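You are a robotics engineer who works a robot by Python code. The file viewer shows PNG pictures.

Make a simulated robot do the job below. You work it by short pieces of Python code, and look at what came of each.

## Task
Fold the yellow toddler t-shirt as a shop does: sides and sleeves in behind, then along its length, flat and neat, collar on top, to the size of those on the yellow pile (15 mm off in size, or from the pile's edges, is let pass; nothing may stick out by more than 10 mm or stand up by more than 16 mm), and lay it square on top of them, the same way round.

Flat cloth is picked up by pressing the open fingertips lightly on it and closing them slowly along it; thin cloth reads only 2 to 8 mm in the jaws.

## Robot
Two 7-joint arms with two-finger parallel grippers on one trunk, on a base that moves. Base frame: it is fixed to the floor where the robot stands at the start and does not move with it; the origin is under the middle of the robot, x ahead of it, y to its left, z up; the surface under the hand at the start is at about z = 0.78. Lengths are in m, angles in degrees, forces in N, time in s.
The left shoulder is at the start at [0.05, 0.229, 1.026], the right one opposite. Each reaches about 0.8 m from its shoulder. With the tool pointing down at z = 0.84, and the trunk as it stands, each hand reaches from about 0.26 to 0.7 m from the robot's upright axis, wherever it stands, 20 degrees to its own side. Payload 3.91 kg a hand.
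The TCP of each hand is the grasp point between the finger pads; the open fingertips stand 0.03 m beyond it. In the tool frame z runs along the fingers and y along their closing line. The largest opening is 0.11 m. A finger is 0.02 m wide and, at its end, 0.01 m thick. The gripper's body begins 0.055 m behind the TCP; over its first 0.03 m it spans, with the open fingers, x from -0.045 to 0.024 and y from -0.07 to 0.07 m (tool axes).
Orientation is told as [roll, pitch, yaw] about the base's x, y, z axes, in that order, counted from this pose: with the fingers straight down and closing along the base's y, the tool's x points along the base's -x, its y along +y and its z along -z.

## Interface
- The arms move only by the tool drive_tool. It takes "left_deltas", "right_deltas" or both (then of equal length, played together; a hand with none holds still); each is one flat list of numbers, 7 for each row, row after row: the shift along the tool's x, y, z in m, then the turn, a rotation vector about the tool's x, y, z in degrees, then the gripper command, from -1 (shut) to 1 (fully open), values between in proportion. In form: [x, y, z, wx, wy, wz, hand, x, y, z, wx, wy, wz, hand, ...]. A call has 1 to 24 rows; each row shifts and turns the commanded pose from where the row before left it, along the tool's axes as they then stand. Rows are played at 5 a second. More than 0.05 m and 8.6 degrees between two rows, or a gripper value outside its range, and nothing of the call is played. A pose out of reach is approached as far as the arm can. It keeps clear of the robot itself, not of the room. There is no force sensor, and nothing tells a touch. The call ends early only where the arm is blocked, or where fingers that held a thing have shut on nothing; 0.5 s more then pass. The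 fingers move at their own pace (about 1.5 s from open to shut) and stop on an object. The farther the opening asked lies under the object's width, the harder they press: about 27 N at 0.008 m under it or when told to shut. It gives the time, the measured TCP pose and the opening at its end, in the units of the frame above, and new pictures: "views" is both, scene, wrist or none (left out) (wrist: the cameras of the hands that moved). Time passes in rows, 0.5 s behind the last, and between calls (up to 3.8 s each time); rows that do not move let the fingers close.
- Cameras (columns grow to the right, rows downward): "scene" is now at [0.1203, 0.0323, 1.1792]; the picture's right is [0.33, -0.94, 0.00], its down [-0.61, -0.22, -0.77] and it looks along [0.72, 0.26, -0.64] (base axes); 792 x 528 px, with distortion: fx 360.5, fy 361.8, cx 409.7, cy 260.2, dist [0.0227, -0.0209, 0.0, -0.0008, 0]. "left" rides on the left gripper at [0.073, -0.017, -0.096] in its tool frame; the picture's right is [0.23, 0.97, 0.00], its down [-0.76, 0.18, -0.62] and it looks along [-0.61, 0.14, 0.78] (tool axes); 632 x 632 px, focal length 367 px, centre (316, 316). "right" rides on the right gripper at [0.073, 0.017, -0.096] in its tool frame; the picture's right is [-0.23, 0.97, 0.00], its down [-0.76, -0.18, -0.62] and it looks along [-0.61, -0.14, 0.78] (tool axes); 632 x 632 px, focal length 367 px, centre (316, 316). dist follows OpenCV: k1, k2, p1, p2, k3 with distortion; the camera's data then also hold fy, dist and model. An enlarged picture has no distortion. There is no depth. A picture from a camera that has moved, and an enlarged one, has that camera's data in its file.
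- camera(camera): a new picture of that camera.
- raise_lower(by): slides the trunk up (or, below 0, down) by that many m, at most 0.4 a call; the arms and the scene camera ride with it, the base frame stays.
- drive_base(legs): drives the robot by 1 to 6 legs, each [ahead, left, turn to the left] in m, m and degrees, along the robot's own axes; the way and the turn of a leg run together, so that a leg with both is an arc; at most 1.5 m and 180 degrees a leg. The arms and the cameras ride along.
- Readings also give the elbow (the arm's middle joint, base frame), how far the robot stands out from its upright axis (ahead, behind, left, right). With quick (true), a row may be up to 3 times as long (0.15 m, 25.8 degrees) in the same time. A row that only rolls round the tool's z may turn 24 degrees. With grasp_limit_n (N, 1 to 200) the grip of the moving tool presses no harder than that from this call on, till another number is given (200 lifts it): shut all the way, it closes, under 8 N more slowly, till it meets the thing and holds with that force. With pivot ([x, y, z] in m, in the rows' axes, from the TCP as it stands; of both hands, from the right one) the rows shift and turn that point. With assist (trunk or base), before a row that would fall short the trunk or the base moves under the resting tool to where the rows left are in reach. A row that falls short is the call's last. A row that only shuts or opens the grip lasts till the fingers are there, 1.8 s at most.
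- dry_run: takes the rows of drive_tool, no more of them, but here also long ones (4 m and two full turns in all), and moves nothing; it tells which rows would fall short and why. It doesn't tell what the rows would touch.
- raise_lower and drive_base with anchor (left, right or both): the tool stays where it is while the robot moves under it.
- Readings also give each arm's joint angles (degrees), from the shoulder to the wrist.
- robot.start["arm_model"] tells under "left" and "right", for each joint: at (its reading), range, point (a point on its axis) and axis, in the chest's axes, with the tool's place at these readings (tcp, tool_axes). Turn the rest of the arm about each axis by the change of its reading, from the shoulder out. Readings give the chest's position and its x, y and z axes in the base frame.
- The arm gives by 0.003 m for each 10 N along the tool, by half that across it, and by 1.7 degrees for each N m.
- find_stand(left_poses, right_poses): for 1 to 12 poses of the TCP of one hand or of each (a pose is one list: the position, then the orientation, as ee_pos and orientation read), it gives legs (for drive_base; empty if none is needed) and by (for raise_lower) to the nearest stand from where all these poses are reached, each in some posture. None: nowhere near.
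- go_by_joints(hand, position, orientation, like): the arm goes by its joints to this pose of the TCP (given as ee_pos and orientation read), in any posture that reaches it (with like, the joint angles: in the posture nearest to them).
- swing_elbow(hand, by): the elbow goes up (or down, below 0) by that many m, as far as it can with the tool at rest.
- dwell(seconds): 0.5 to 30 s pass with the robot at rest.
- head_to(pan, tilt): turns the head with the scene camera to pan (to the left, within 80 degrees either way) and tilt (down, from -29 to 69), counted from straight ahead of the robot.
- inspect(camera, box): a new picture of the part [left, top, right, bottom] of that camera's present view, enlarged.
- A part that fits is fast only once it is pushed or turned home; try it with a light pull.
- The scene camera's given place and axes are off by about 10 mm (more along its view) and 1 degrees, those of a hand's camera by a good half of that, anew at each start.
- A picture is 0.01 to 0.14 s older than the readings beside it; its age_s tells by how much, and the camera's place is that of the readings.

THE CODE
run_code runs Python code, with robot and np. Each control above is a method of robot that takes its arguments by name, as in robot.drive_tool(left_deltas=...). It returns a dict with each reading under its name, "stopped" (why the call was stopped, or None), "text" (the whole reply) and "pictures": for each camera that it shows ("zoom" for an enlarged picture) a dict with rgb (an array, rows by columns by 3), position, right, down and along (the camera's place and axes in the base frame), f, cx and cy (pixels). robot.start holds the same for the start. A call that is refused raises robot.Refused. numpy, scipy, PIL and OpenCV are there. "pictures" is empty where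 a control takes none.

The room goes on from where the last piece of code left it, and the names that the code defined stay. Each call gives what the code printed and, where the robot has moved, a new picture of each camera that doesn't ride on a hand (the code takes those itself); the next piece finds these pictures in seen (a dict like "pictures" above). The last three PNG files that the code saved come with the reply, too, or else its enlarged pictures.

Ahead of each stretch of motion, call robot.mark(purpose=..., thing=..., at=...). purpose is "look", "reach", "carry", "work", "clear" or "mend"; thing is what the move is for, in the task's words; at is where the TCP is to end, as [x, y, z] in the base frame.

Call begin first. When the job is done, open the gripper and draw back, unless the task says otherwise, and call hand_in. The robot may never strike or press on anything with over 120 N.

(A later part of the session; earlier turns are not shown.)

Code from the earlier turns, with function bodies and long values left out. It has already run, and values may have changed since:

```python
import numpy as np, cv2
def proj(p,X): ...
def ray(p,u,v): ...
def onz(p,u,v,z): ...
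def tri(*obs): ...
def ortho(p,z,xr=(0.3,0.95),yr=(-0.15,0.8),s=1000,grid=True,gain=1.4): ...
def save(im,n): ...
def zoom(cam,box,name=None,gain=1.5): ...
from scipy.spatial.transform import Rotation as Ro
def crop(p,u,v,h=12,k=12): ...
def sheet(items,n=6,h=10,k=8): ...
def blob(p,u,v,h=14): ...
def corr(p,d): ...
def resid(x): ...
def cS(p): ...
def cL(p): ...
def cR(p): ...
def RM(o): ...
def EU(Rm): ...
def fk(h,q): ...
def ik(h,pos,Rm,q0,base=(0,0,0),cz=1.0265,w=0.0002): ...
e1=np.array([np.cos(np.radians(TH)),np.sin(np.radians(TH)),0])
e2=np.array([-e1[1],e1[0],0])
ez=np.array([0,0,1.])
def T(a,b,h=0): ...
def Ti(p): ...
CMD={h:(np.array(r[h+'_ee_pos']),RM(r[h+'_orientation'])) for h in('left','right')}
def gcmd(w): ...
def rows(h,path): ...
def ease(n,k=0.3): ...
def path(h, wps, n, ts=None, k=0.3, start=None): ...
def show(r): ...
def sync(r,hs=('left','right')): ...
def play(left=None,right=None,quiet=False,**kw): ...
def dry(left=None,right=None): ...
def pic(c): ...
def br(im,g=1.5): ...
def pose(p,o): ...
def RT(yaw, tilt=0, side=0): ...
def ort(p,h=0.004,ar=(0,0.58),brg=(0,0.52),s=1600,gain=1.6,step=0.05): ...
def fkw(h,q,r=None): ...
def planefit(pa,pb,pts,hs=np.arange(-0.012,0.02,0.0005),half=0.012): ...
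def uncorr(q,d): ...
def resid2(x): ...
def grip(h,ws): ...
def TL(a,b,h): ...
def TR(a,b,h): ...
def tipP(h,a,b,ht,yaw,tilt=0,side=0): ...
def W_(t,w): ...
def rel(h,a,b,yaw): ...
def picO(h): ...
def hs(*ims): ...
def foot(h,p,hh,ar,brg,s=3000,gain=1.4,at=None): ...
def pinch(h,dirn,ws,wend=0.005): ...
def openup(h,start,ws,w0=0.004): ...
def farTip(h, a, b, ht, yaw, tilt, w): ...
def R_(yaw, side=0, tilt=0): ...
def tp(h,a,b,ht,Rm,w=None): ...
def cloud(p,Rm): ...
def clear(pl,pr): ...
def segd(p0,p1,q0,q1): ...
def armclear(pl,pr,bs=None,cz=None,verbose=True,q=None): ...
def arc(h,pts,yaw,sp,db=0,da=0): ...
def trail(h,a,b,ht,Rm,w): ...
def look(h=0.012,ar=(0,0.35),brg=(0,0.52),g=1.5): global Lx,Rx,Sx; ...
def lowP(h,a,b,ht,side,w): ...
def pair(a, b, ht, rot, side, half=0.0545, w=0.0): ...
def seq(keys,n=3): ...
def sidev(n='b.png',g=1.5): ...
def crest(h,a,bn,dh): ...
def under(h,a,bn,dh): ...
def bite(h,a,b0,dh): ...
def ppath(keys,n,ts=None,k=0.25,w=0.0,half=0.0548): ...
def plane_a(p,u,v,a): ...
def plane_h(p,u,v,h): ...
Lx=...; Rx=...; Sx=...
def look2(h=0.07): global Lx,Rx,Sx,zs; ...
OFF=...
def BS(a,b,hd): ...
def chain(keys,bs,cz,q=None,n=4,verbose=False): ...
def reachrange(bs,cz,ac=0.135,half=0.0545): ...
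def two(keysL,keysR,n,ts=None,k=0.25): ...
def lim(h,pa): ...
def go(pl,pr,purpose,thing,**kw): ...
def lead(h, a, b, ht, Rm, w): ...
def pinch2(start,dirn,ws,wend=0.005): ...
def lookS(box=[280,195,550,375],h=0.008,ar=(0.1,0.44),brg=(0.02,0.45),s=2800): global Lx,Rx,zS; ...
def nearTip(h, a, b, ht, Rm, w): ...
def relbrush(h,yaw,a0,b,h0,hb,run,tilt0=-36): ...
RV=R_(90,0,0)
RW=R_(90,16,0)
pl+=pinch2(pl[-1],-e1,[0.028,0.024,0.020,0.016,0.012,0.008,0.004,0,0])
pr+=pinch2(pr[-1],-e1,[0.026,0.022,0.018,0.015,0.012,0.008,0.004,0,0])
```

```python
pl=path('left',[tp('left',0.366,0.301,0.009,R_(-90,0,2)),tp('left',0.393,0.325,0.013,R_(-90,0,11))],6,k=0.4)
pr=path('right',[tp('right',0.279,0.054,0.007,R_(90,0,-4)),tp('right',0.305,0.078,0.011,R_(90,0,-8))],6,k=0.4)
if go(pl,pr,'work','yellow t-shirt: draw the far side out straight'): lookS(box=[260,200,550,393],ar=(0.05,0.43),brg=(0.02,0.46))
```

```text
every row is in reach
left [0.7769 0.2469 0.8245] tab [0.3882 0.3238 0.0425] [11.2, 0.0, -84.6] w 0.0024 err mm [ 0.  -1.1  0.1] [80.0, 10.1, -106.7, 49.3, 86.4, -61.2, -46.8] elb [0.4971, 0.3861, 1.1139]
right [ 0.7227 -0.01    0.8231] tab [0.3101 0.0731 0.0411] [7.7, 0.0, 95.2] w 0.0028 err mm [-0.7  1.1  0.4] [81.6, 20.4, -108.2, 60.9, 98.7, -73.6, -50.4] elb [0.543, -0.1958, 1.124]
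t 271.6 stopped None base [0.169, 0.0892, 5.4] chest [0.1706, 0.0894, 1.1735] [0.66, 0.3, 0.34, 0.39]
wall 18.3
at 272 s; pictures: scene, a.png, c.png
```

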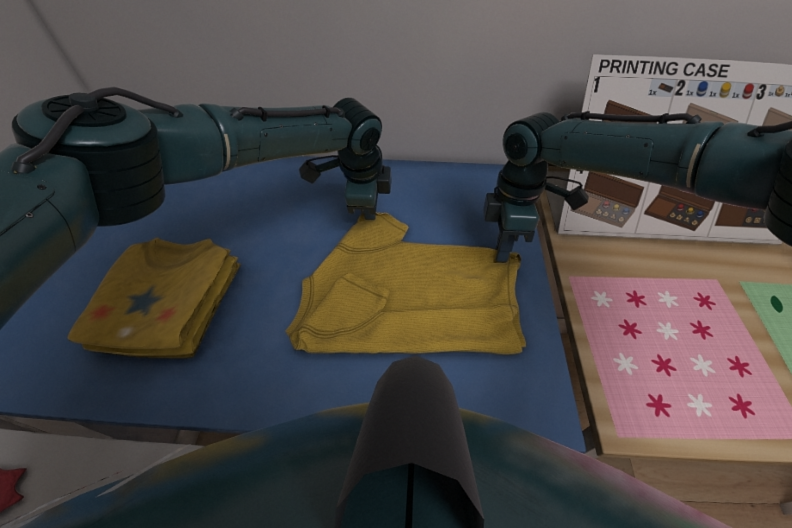

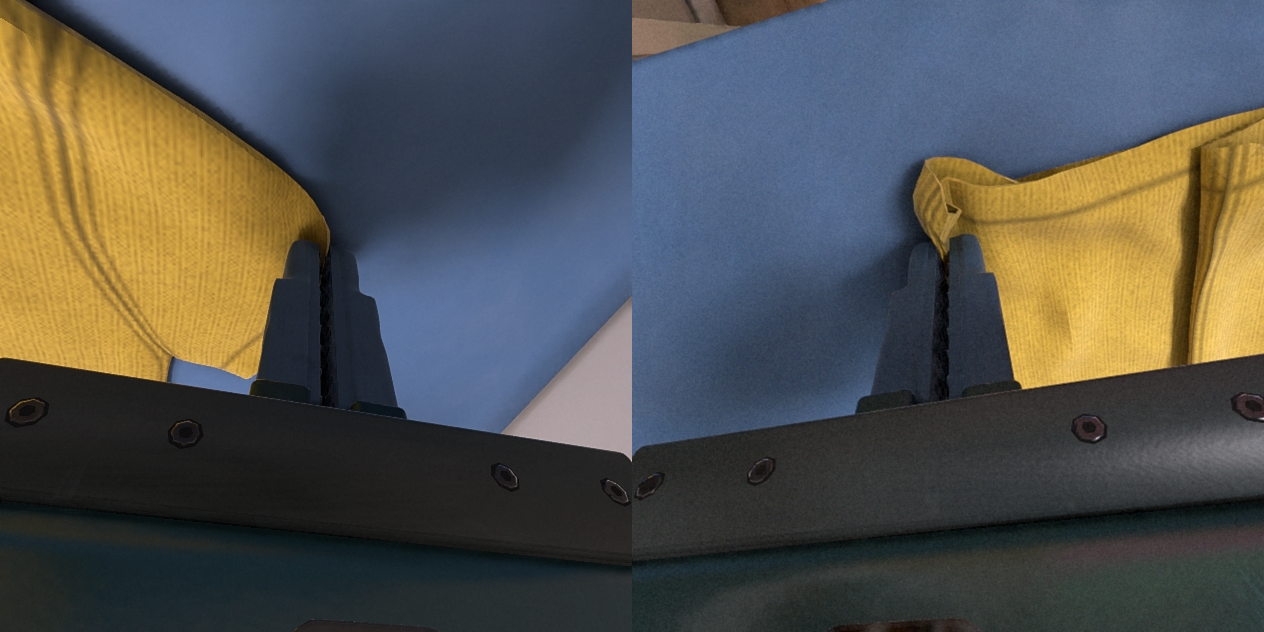

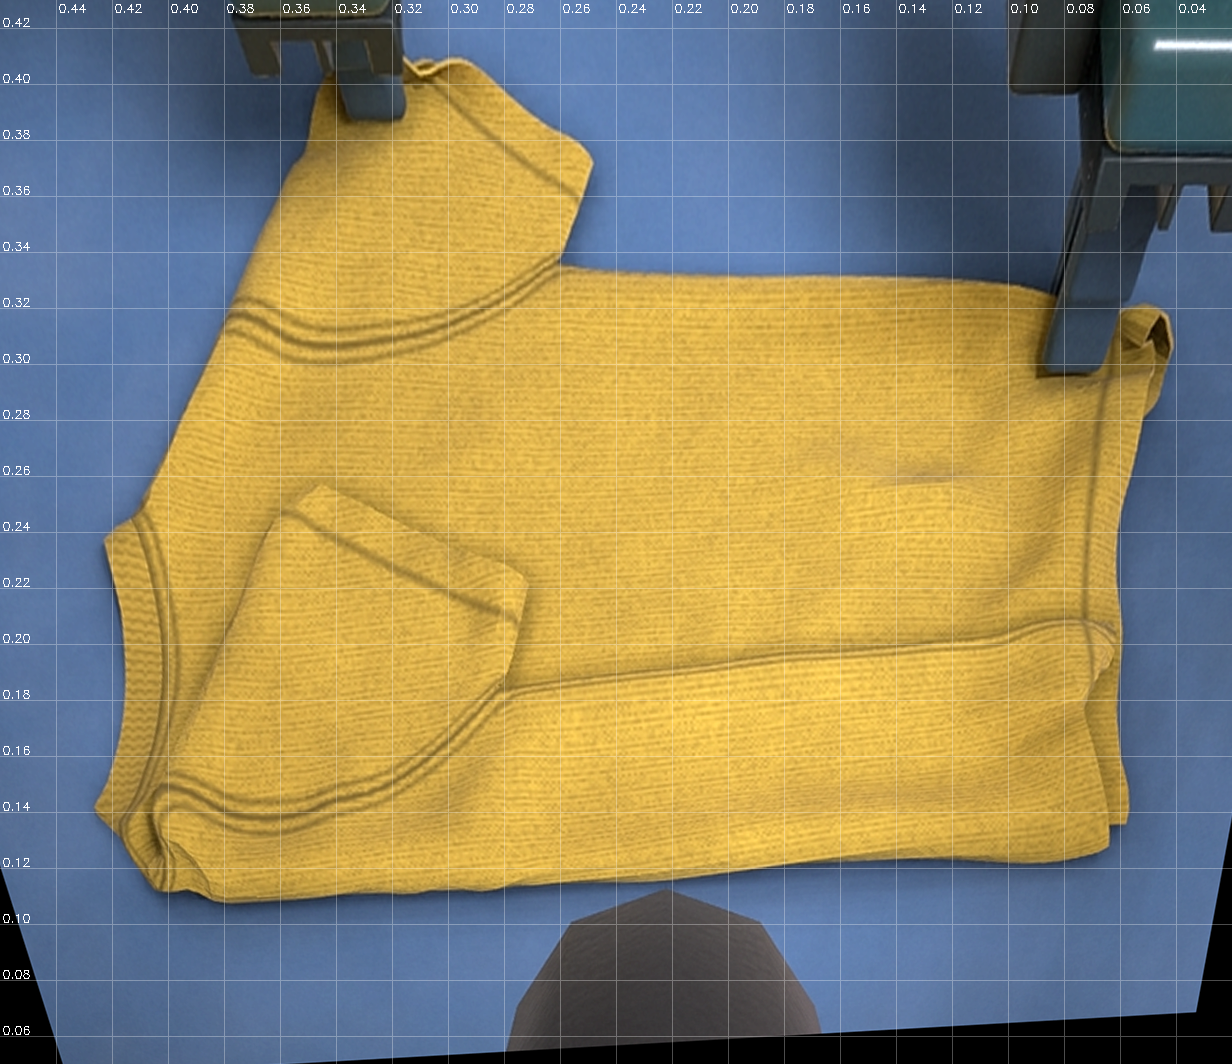

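```python
KL=[tp('left',0.355,0.325,0.068,R_(-90,0,9)),tp('left',0.28,0.325,0.108,R_(-90,0,13)),tp('left',0.205,0.325,0.08,R_(-90,0,25)),tp('left',0.17,0.324,0.045,R_(-90,0,33)),tp('left',0.153,0.323,0.022,R_(-90,0,36))]
KR=[tp('right',0.293,0.079,0.03,R_(90,0,-4)),tp('right',0.268,0.080,0.042,R_(90,0,8)),tp('right',0.246,0.081,0.034,R_(90,0,24)),tp('right',0.237,0.081,0.022,R_(90,0,33)),tp('right',0.233,0.081,0.012,R_(90,0,36))]
ts=[0.22,0.5,0.76,0.91,1]
pl=path('left',KL,15,ts=ts,k=0.25);pr=path('right',KR,15,ts=ts,k=0.25)
if go(pl,pr,'work','yellow t-shirt: fold the far side and sleeve in behind'):
    lookS(box=[260,200,550,393],ar=(0.05,0.36),brg=(0.02,0.46))
    save(hs(ort(Lx,0.008,ar=(0.07,0.33),brg=(0.20,0.46),s=2600,step=0.02,gain=1.4),ort(Rx,0.008,ar=(0.07,0.33),brg=(0.02,0.26),s=2600,step=0.02,gain=1.4)),'b.png')
```

```text
every row is in reach
left [0.5259 0.2219 0.8286] tab [0.136  0.3225 0.0466] [35.7, 0.0, -84.5] w 0.0024 err mm [-0.4 -0.4  0.3] [80.4, 27.8, -124.3, 126.8, 23.5, -80.8, 28.9] elb [0.4611, 0.4769, 1.1147]
right [ 0.6295 -0.0158  0.8183] tab [0.2167 0.0761 0.0363] [-36.0, -0.2, 95.3] w 0.0028 err mm [-0.2  1.1  0. ] [82.2, 37.4, -122.5, 115.8, 25.0, -64.6, 16.5] elb [0.51, -0.2839, 1.1281]
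t 278.1 stopped None base [0.169, 0.0893, 5.4] chest [0.1706, 0.0895, 1.1732] [0.47, 0.3, 0.43, 0.47]
wall 44.7
at 278 s; pictures: scene, a.png, c.png, b.png
```

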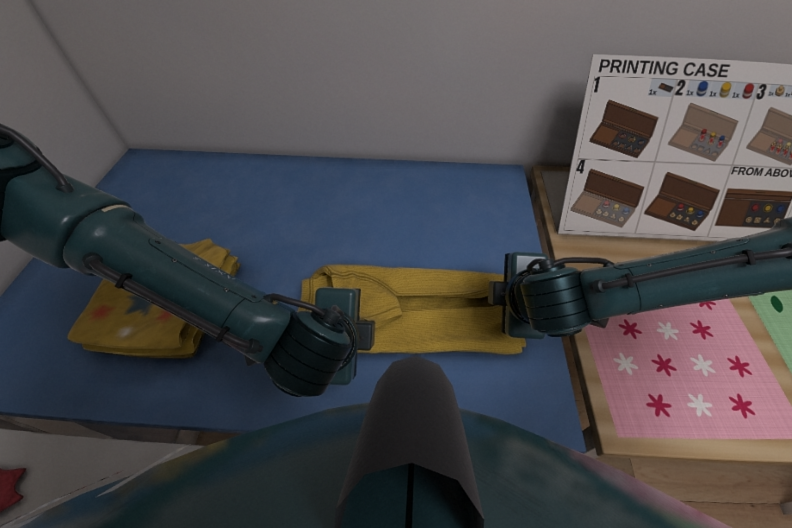

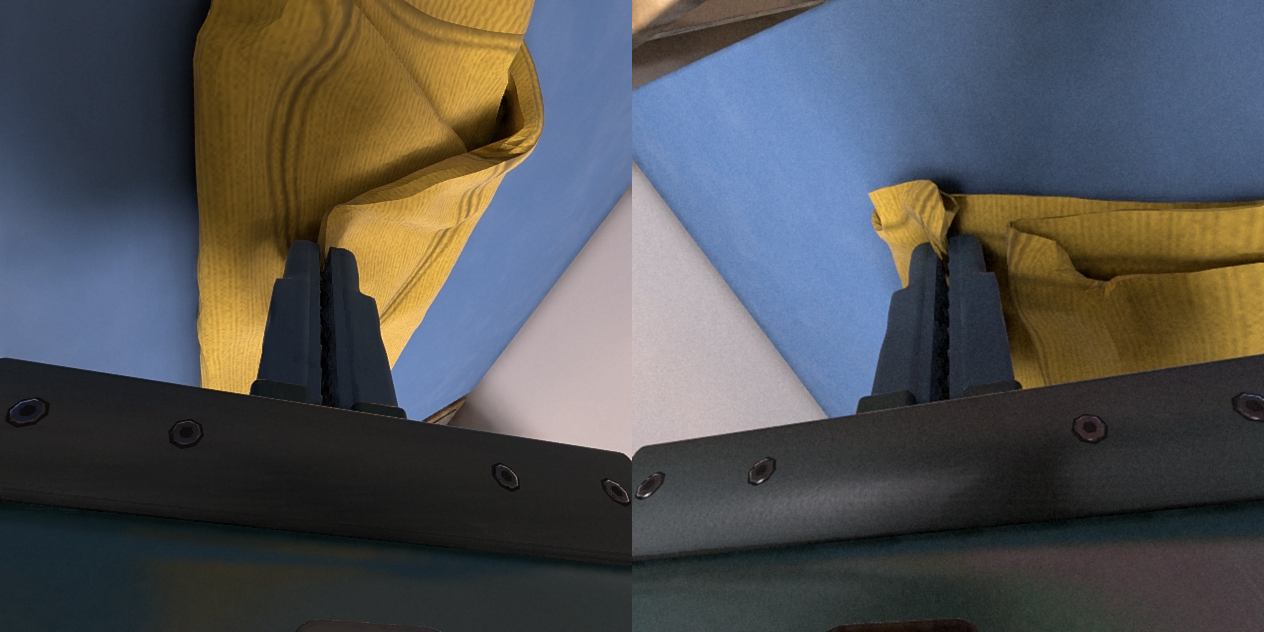

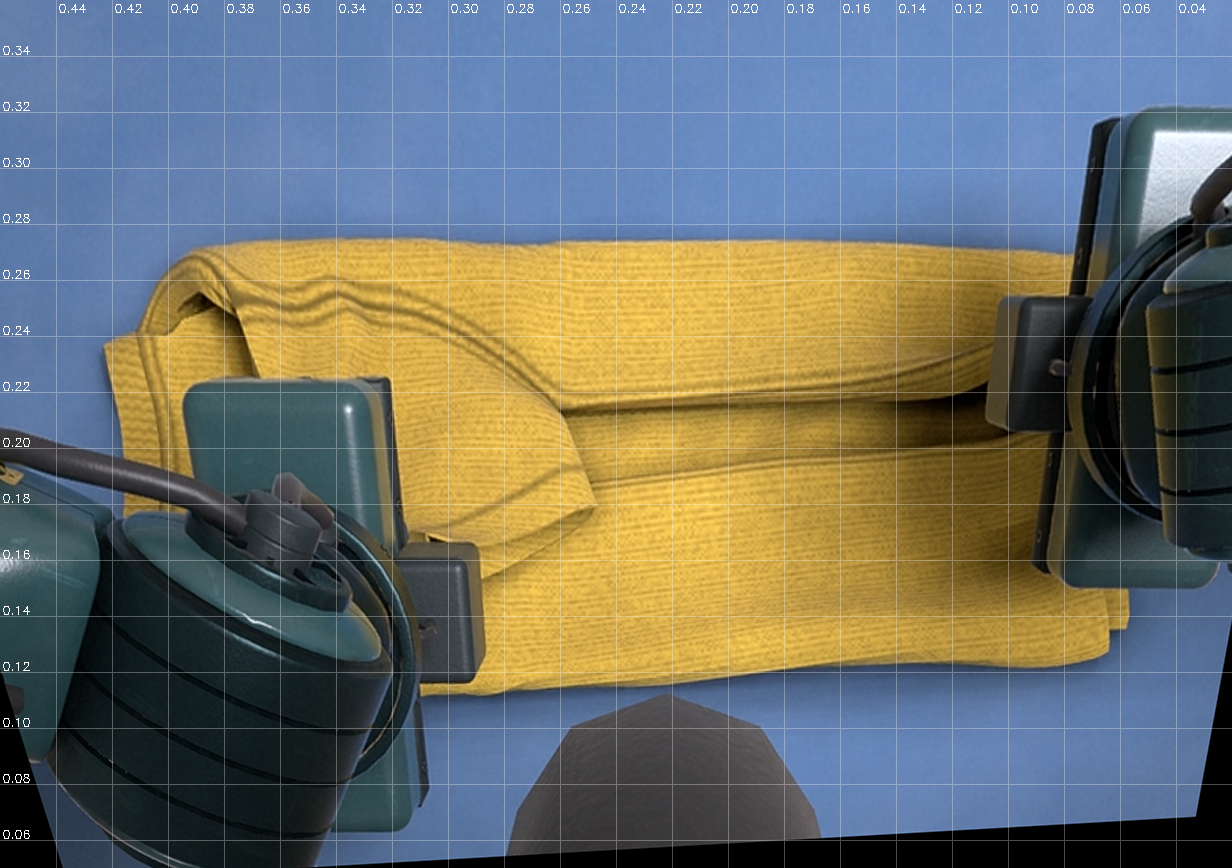

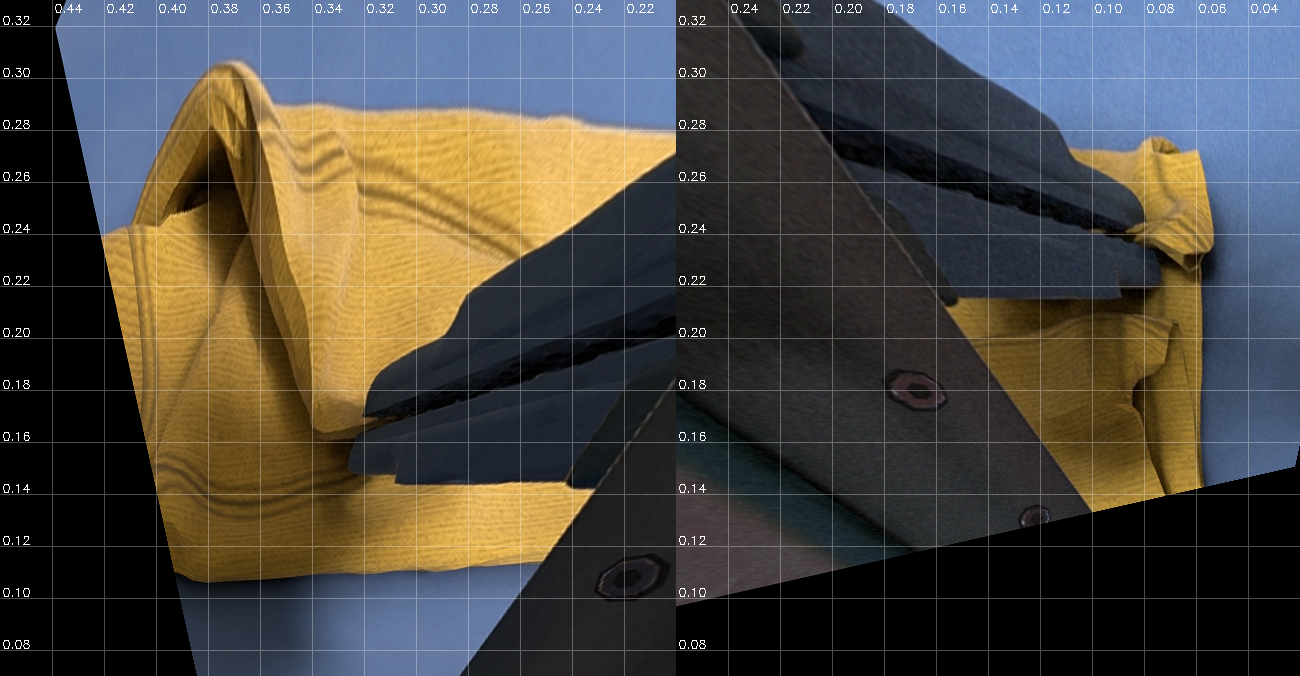

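```python
def edgeTip(h,a,b,ht,Rm,w,sg):
    # pad tip of the finger on the sg*a side at (a,b,ht)
    far=Rm[:,1]*np.sign(Rm[:,1]@e1)*sg
    return (T(a,b,ht)-OFF[h]-Rm[:,2]*0.03-far*w/2,Rm,w)
def relbrushN(h,yaw,a0,b,h0,hb,run,tilt0=36):
    out=openup(h,(CMD[h][0],CMD[h][1],0),[0.010,0.018],w0=0.003)
    K=[(0.014,h0+0.010,7,0.028),(0.018,h0+0.009,15,0.038),(0.020,h0+0.006,23,0.046),(0.020,(h0+hb)/2+0.003,31,0.05),(0.014,hb+0.002,39,0.05),(0.002,hb,45,0.05),(-0.5*run,hb,47,0.05),(-run,hb+0.003,47,0.05)]
    return out+[edgeTip(h,a0+da,b,ht,R_(yaw,0,tilt0-t),w,1) for da,ht,t,w in K]
pl=relbrushN('left',-90,0.153,0.323,0.022,0.014,0.028)
RLi=R_(-90,-27,0)
pl+=path('left',[tp('left',0.11,0.315,0.045,R_(-90,-5,-8),0.03),tp('left',0.19,0.25,0.062,R_(-90,-18,-3),0.01),tp('left',0.26,0.165,0.04,RLi,0.004)],12,k=0.25,start=pl[-1])
print(clear(pl[-3:]+[tp('left',0.262,0.15,0.0105,RLi,0.004)],[(CMD['right'][0],CMD['right'][1],0.004)]*4))
if go(pl,None,'work','yellow t-shirt: let go of the far cuff, go to the far fold'):
    lookS(box=[260,200,550,393],ar=(0.05,0.36),brg=(0.02,0.46))
```

```text
[0.052 0.042 0.039 0.023]
every row is in reach
left [0.6637 0.0896 0.849 ] tab [0.2607 0.1779 0.067 ] [-0.2, -26.9, -84.3] w 0.0038 err mm [-0.2 -0.7  0.3] [76.8, 14.8, -99.7, 76.1, 95.4, -51.1, -33.1] elb [0.4879, 0.4101, 1.102]
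right [ 0.6296 -0.0157  0.8184] tab [0.2168 0.0762 0.0364] [-36.0, -0.2, 95.3] w 0.0028 err mm [-0.1  1.2  0.1] [82.0, 37.3, -122.5, 115.6, 25.0, -64.5, 16.5] elb [0.511, -0.283, 1.128]
t 283.1 stopped None base [0.169, 0.0893, 5.4] chest [0.1704, 0.0892, 1.1743] [0.55, 0.3, 0.36, 0.47]
wall 56.2
at 283 s; pictures: scene, a.png, c.png
```

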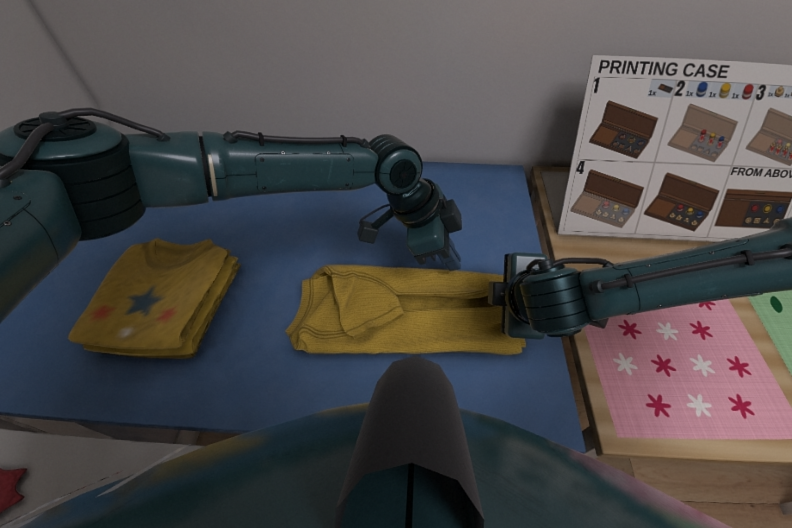

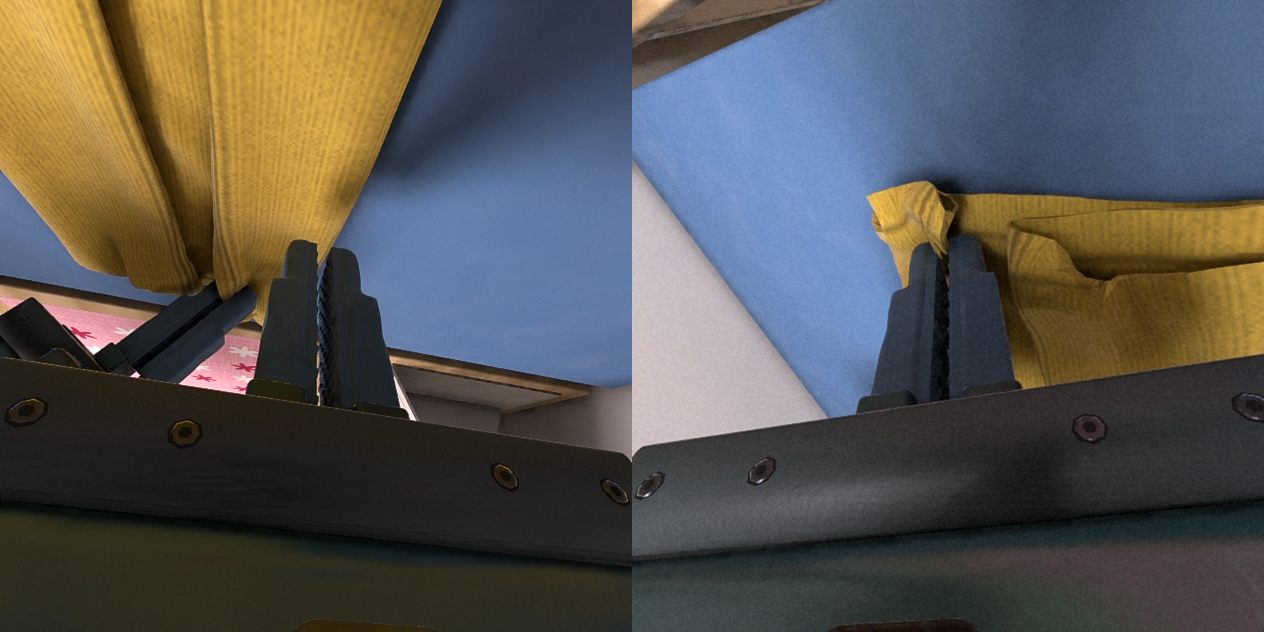

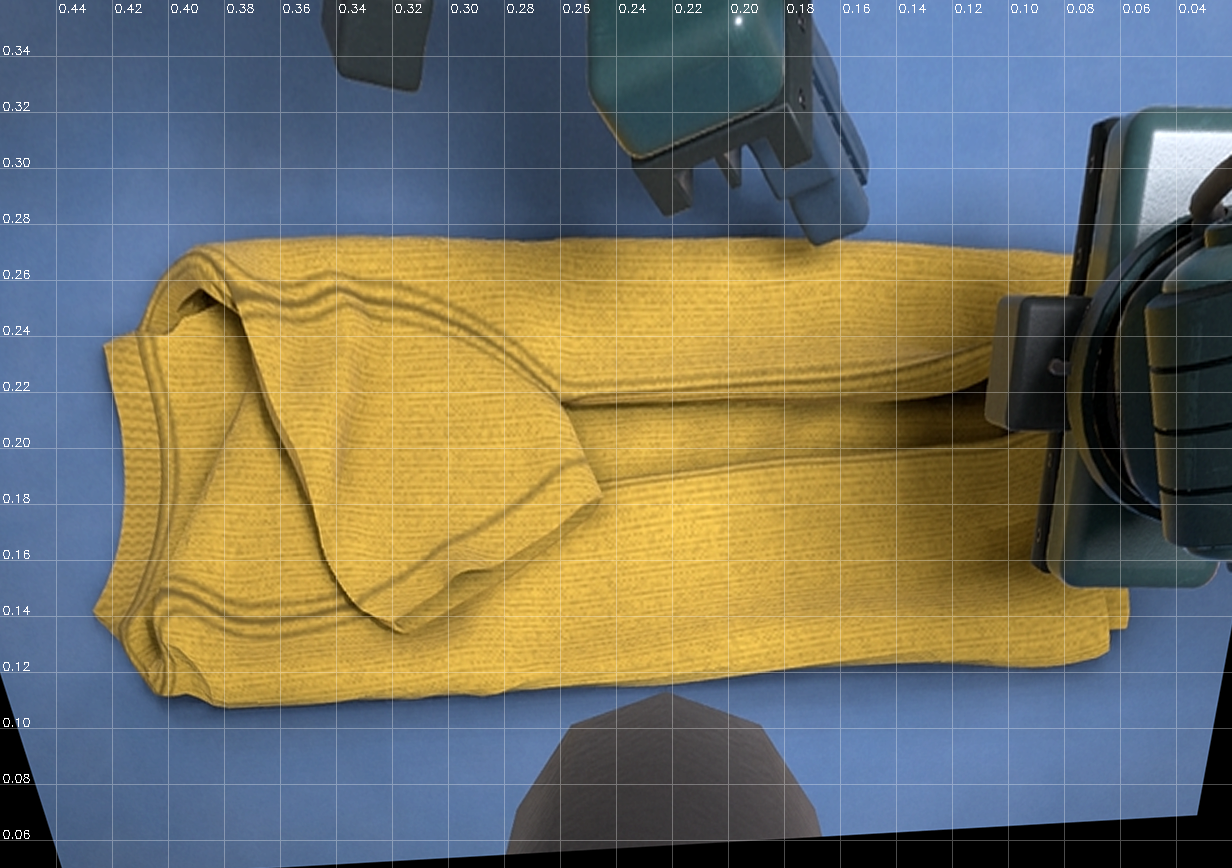

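```python
pl=path('left',[tp('left',0.262,0.152,0.0105,RLi,0.004)],4,k=0.4)
pl+=path('left',[tp('left',0.263,0.24,0.0105,RLi,0.004),tp('left',0.262,0.33,0.0103,R_(-90,-25,0),0.004),tp('left',0.259,0.383,0.009,R_(-90,-16,0),0.004)],15,k=0.2,start=pl[-1])
pl+=[tp('left',0.259,0.384,0.0056,R_(-90,-12,0),0.004)]
if go(pl,None,'work','yellow t-shirt: crease the far side fold'):
    lookS(box=[260,200,550,393],ar=(0.05,0.36),brg=(0.02,0.46))
```

```text
every row is in reach
left [0.6434 0.301  0.8169] tab [0.2604 0.3902 0.0349] [-0.2, -12.2, -84.6] w 0.0038 err mm [ 0.4  0.1 -0. ] [79.1, 38.1, -105.6, 85.7, 91.8, -58.3, -44.0] elb [0.4313, 0.5209, 1.121]
right [ 0.6297 -0.0157  0.8183] tab [0.2169 0.0762 0.0363] [-36.0, -0.2, 95.3] w 0.0028 err mm [0.  1.2 0. ] [82.0, 37.2, -122.5, 115.5, 24.9, -64.4, 16.6] elb [0.511, -0.283, 1.128]
t 287.6 stopped None base [0.169, 0.0893, 5.4] chest [0.1704, 0.0893, 1.1747] [0.55, 0.3, 0.48, 0.47]
wall 53.4
at 288 s; pictures: scene, a.png, c.png
```

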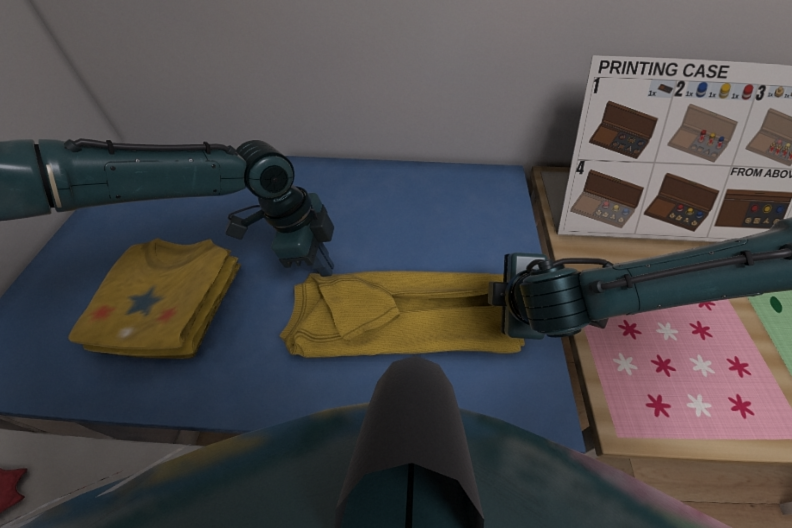

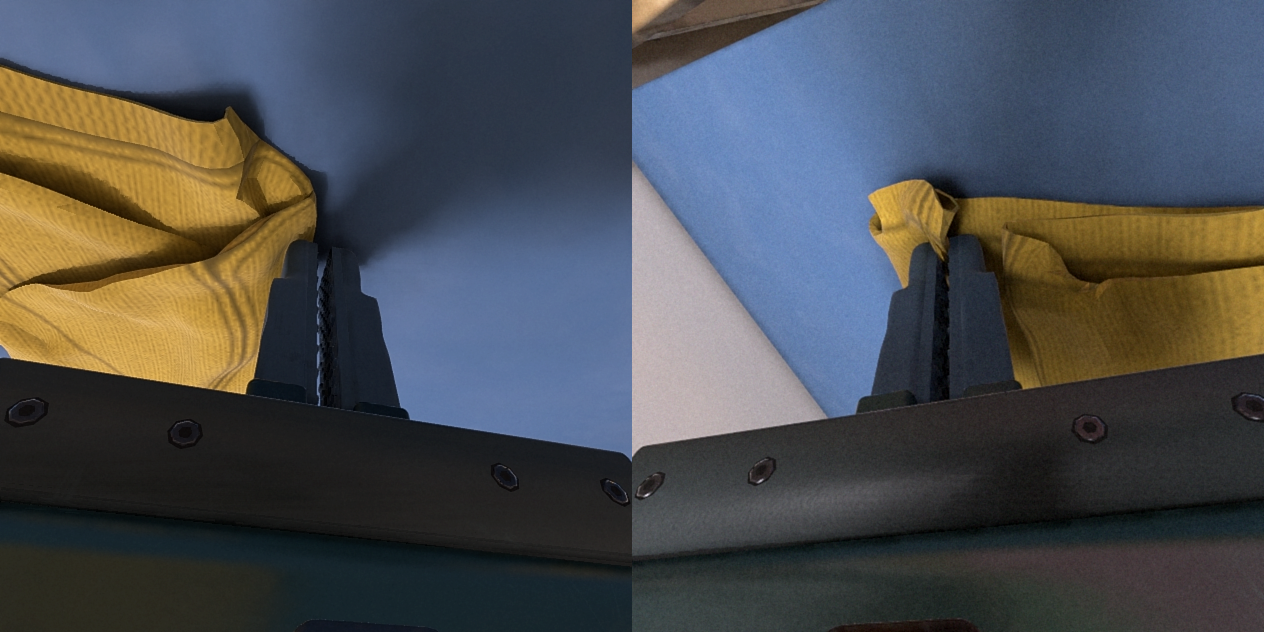

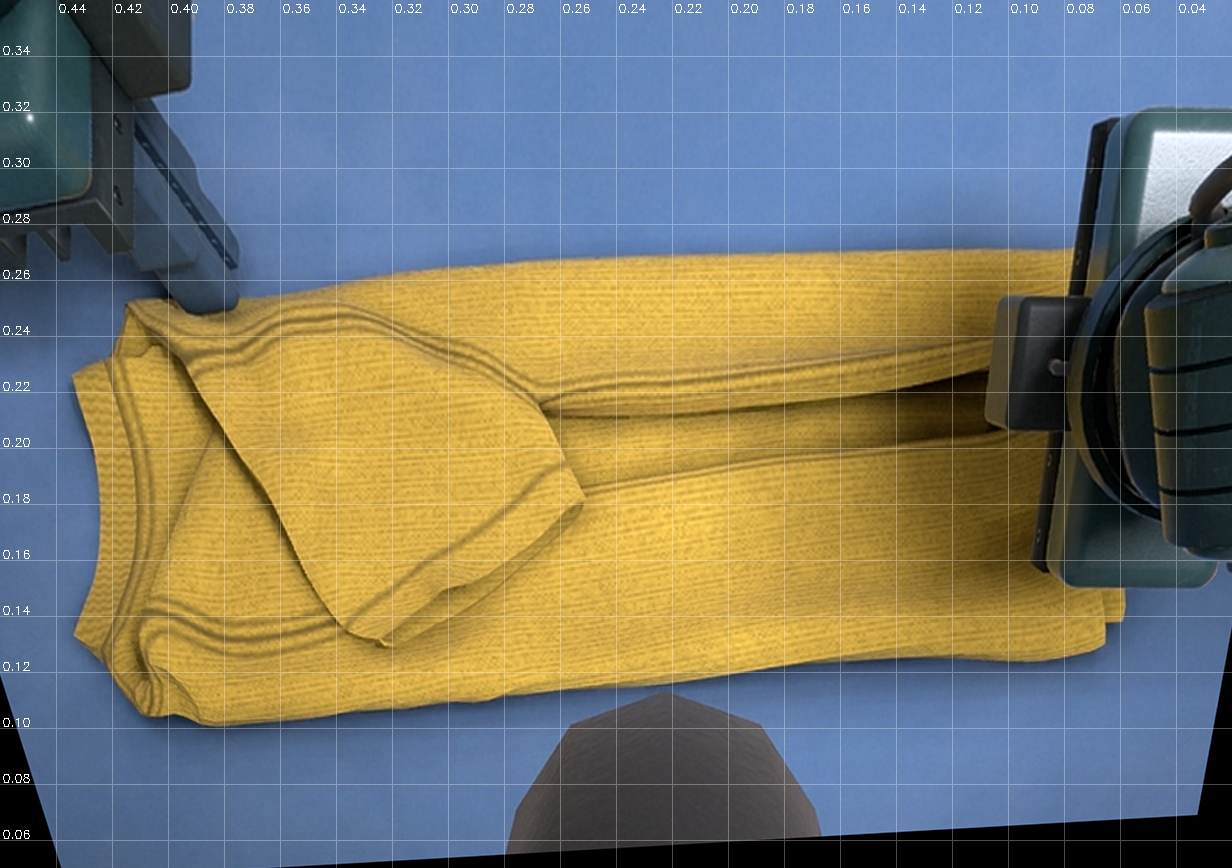

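```python
RP=R_(-90,-12,0)
pl=path('left',[tp('left',0.259,0.385,0.03,RP,0.004),tp('left',0.25,0.389,0.04,RP,0.004),tp('left',0.2435,0.392,0.028,RP,0.004),tp('left',0.2435,0.392,0.0062,RP,0.004)],9,k=0.25)
pr=openup('right',(CMD['right'][0],CMD['right'][1],0),[0.010,0.018],w0=0.003)
pr+=[edgeTip('right',a,0.081,ht,R_(90,0,t),w,1) for a,ht,t,w in[(0.247,0.022,29,0.028),(0.251,0.02,21,0.036),(0.253,0.016,13,0.044),(0.254,0.011,5,0.05),(0.254,0.006,-2,0.05),(0.254,0.0028,-5,0.05),(0.254,0.0028,-5,0.05)]]
RRi=R_(90,27,0)
pr+=path('right',[tp('right',0.23,0.085,0.035,R_(90,4,-3),0.04),tp('right',0.24,0.2,0.055,R_(90,18,0),0.01),tp('right',0.247,0.315,0.04,RRi,0.004)],12,ts=[0.17,0.6,1],k=0.25,start=pr[-1])
pl+=[pl[-1]]*12
print(clear(pl[-3:],pr[-2:]+[tp('right',0.247,0.33,0.008,RRi,0.004)]))
if go(pl,pr,'work','yellow t-shirt: crease the far side fold'):
    lookS(box=[260,200,550,393],ar=(0.05,0.36),brg=(0.02,0.46))
```

```text
[0.061 0.056 0.035]
every row is in reach
left [0.6269 0.307  0.8172] tab [0.2445 0.3978 0.0352] [-0.2, -12.3, -84.6] w 0.0038 err mm [ 0.1 -0.4 -0.3] [79.4, 41.1, -106.3, 90.2, 90.3, -57.7, -42.3] elb [0.421, 0.5328, 1.123]
right [0.6404 0.2066 0.8487] tab [0.2485 0.2965 0.0667] [-0.3, -27.1, 95.6] w 0.0035 err mm [-0.   1.1 -0. ] [79.2, 11.3, -103.9, 76.6, 96.3, -47.6, -29.2] elb [0.5459, -0.1469, 1.112]
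t 292.3 stopped None base [0.169, 0.0893, 5.4] chest [0.1707, 0.0892, 1.1739] [0.53, 0.3, 0.49, 0.33]
wall 43.4
at 292 s; pictures: scene, a.png, c.png
```

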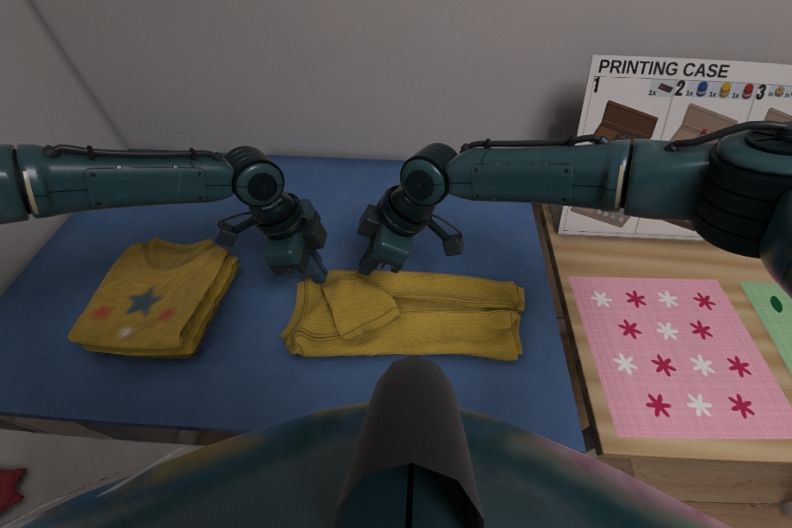

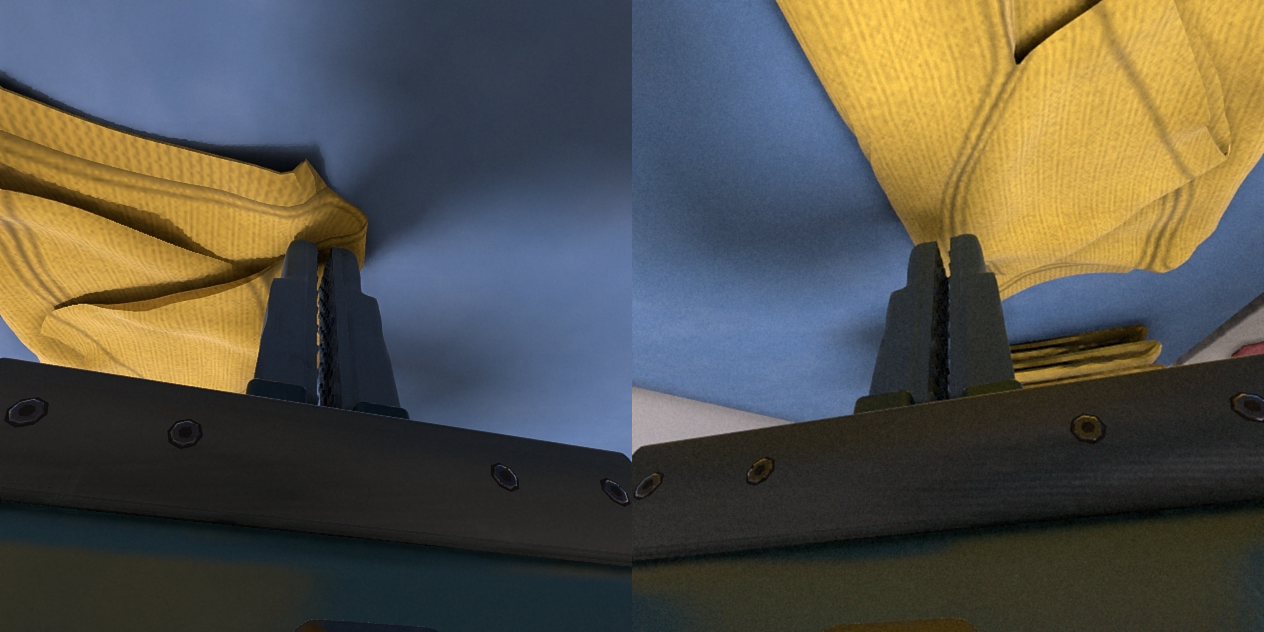

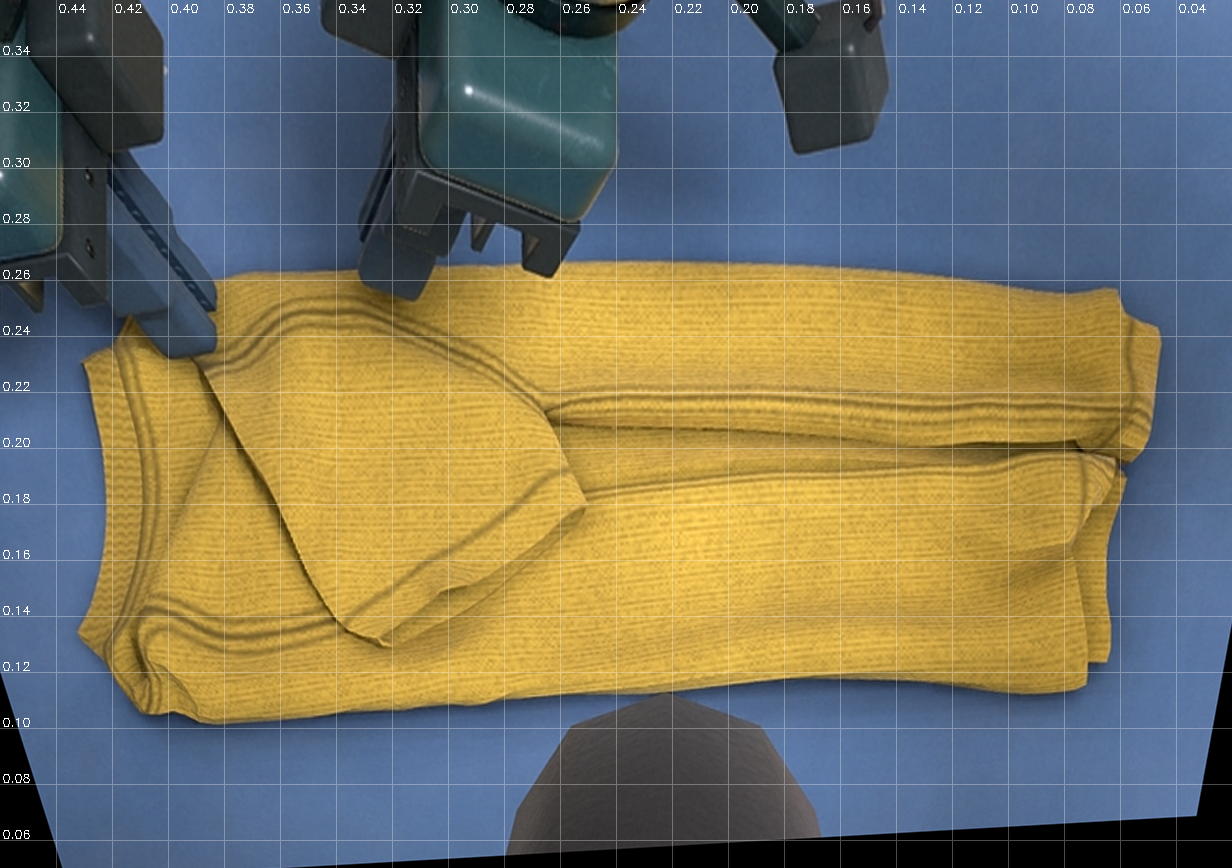

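```python
pl=[tp('left',0.2435,0.392,0.0042,RP,0.004)]*20
pr=path('right',[tp('right',0.249,0.328,0.008,RRi,0.004)],4,k=0.4)
pr+=path('right',[tp('right',0.255,0.24,0.008,RRi,0.004),tp('right',0.254,0.14,0.008,R_(90,25,0),0.004),tp('right',0.25,0.078,0.0068,R_(90,17,0),0.004)],15,k=0.2,start=pr[-1])
pr+=[tp('right',0.25,0.077,0.004,R_(90,13,0),0.004)]
if go(pl,pr,'work','yellow t-shirt: crease the far side fold'):
    lookS(box=[260,200,550,393],ar=(0.05,0.36),brg=(0.02,0.46))
```

```text
every row is in reach
left [0.627  0.3067 0.8165] tab [0.2446 0.3974 0.0345] [-0.1, -12.3, -84.7] w 0.0038 err mm [ 0.2 -0.7  1. ] [79.2, 41.0, -106.3, 90.0, 90.2, -57.5, -42.4] elb [0.421, 0.5328, 1.123]
right [ 0.6647 -0.0237  0.816 ] tab [0.251 0.065 0.034] [-0.1, -13.2, 95.2] w 0.0035 err mm [-0.5  0.6  0.8] [81.9, 38.2, -110.4, 88.3, 93.4, -54.3, -42.0] elb [0.51, -0.2861, 1.1319]
t 296.6 stopped None base [0.169, 0.0893, 5.4] chest [0.1701, 0.0891, 1.1746] [0.54, 0.3, 0.49, 0.47]
wall 58.7
at 297 s; pictures: scene, a.png, c.png
```

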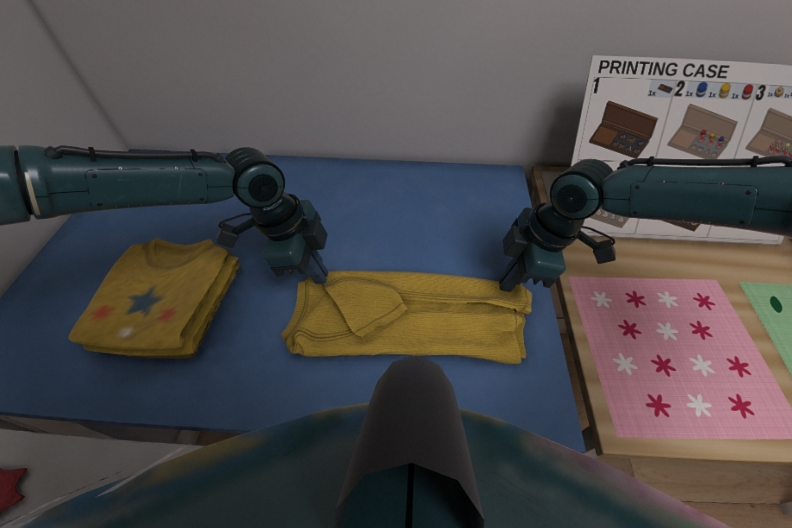

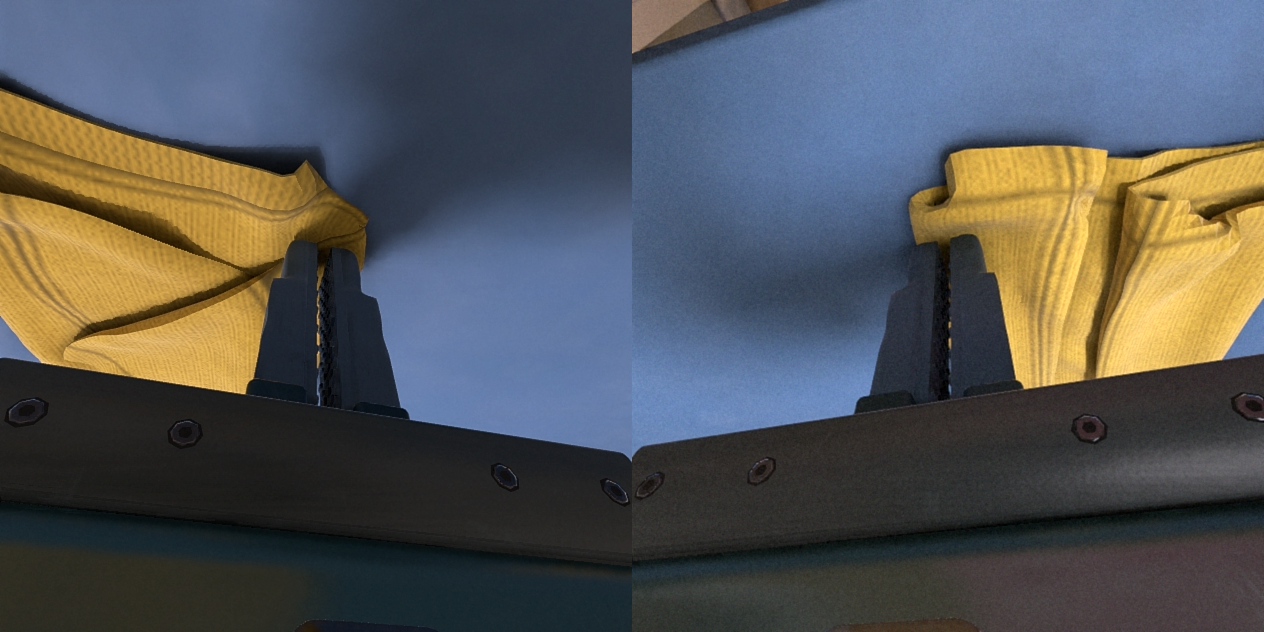

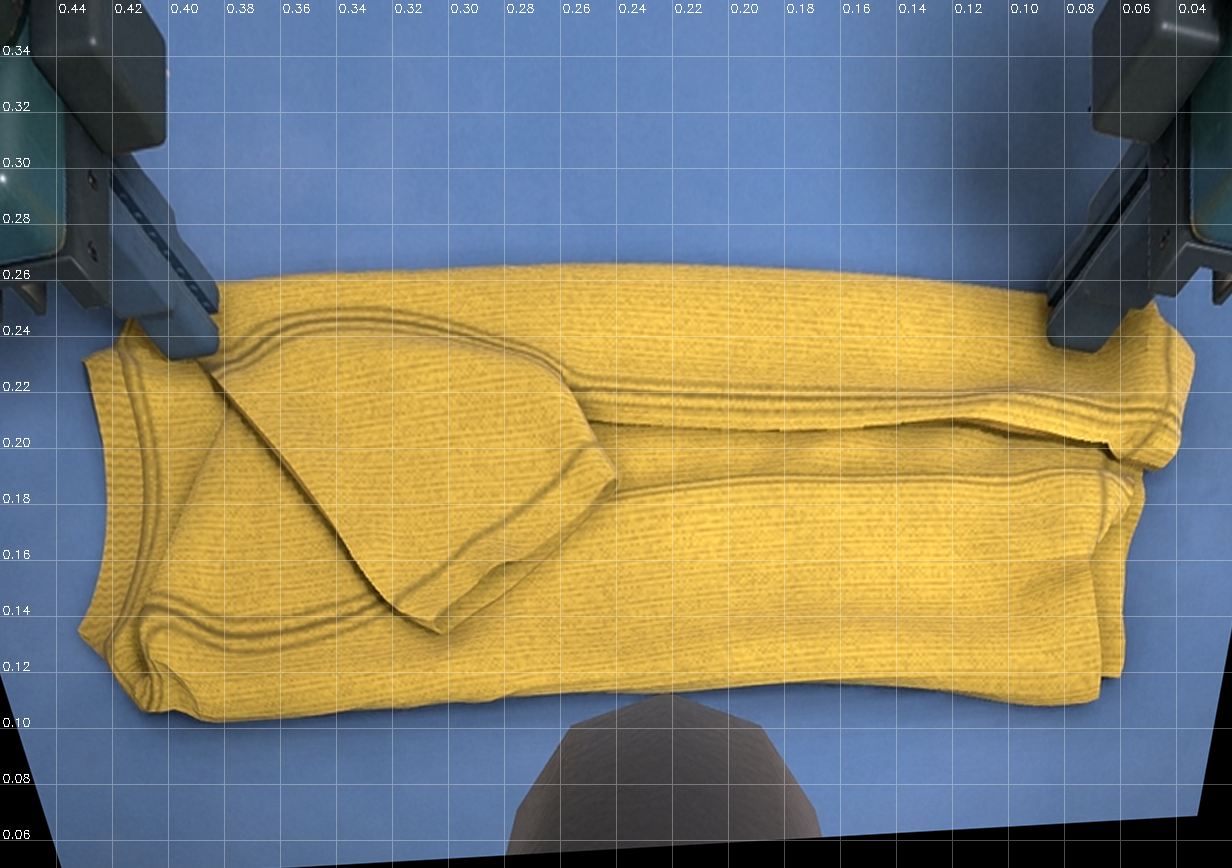

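```python
def turnpose(cen,rot,hl=0.0034,hr=0.0003,w=0.09):
    Z_=Ro.from_euler('z',rot,degrees=True).as_matrix();out=[]
    for h,(da,db),Rm,ht in(('left',(-0.002,0.095),R_(-90,0,1.3),hl),('right',(0.003,-0.105),R_(90,0,0),hr)):
        Rm=Z_@Rm;out.append((T(cen[0],cen[1],ht)+Z_@(da*e1+db*e2)-OFF[h]-Rm[:,2]*0.03,Rm,w))
    return out
c0=np.array([0.185,0.24]);c1=np.array([0.178,0.225])
A0,B0=turnpose(c0,0);A1,B1=turnpose(c0,0,0.03,0.03)
pl=path('left',[tp('left',0.24,0.39,0.03,RP,0.03),(A1[0]+0.008*ez+0.008*e1+0.008*e2,A1[1],0.08),(A0[0]+0.012*ez,A0[1],0.09),A0],10,ts=[0.25,0.6,0.85,1],k=0.25)
pr=path('right',[tp('right',0.247,0.079,0.03,R_(90,12,0),0.03),(B1[0]+0.008*ez+0.008*e1-0.008*e2,B1[1],0.08),(B0[0]+0.012*ez,B0[1],0.09),B0],10,ts=[0.25,0.6,0.85,1],k=0.25)
TT=[turnpose(c0+(c1-c0)*s,90*s) for s in ease(16,0.25)]
tl,tr_=[t[0] for t in TT],[t[1] for t in TT]
o,q=armclear(tl[1::3]+tl[-1:],tr_[1::3]+tr_[-1:])
print(clear(tl[::3],tr_[::3]))
d=dry([pl[4],pl[-1]]+tl,[pr[4],pr[-1]]+tr_)
```

```text
[0.177 0.334 0.033] [  81.   31. -110.  103.   74.  -68.   -9.] [  85.   26. -115.   97.   81.  -63.  -19.] [0.206 0.206 0.    0.   ]
[0.145 0.323 0.033] [  78.   31. -109.  109.   70.  -71.   16.] [  84.   23. -114.   89.   85.  -64.  -44.] [0.206 0.206 0.    0.   ]
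[0.113 0.298 0.033] [  75.   28. -107.  113.   67.  -75.   45.] [  83.   17. -112.   78.   88.  -65.  -72.] [0.205 0.205 0.    0.   ]
[0.092 0.262 0.033] [  71.   22. -103.  112.   65.  -80.   72.] [  82.   10. -111.   68.   90.  -66.  -98.] [0.198 0.198 0.    0.   ]
[0.084 0.229 0.033] [  67.   16. -100.  109.   64.  -83.   92.] [  81.    5. -110.   62.   91.  -67. -117.] [0.173 0.173 0.    0.   ]
[0.084 0.222 0.033] [  67.   15. -100.  108.   64.  -84.   96.] [  80.    4. -110.   61.   91.  -68. -121.] [0.167 0.167 0.    0.   ]
[0.11 0.11 0.11 0.11 0.11 0.11]
every row is in reach
at 297 s; pictures: scene
```

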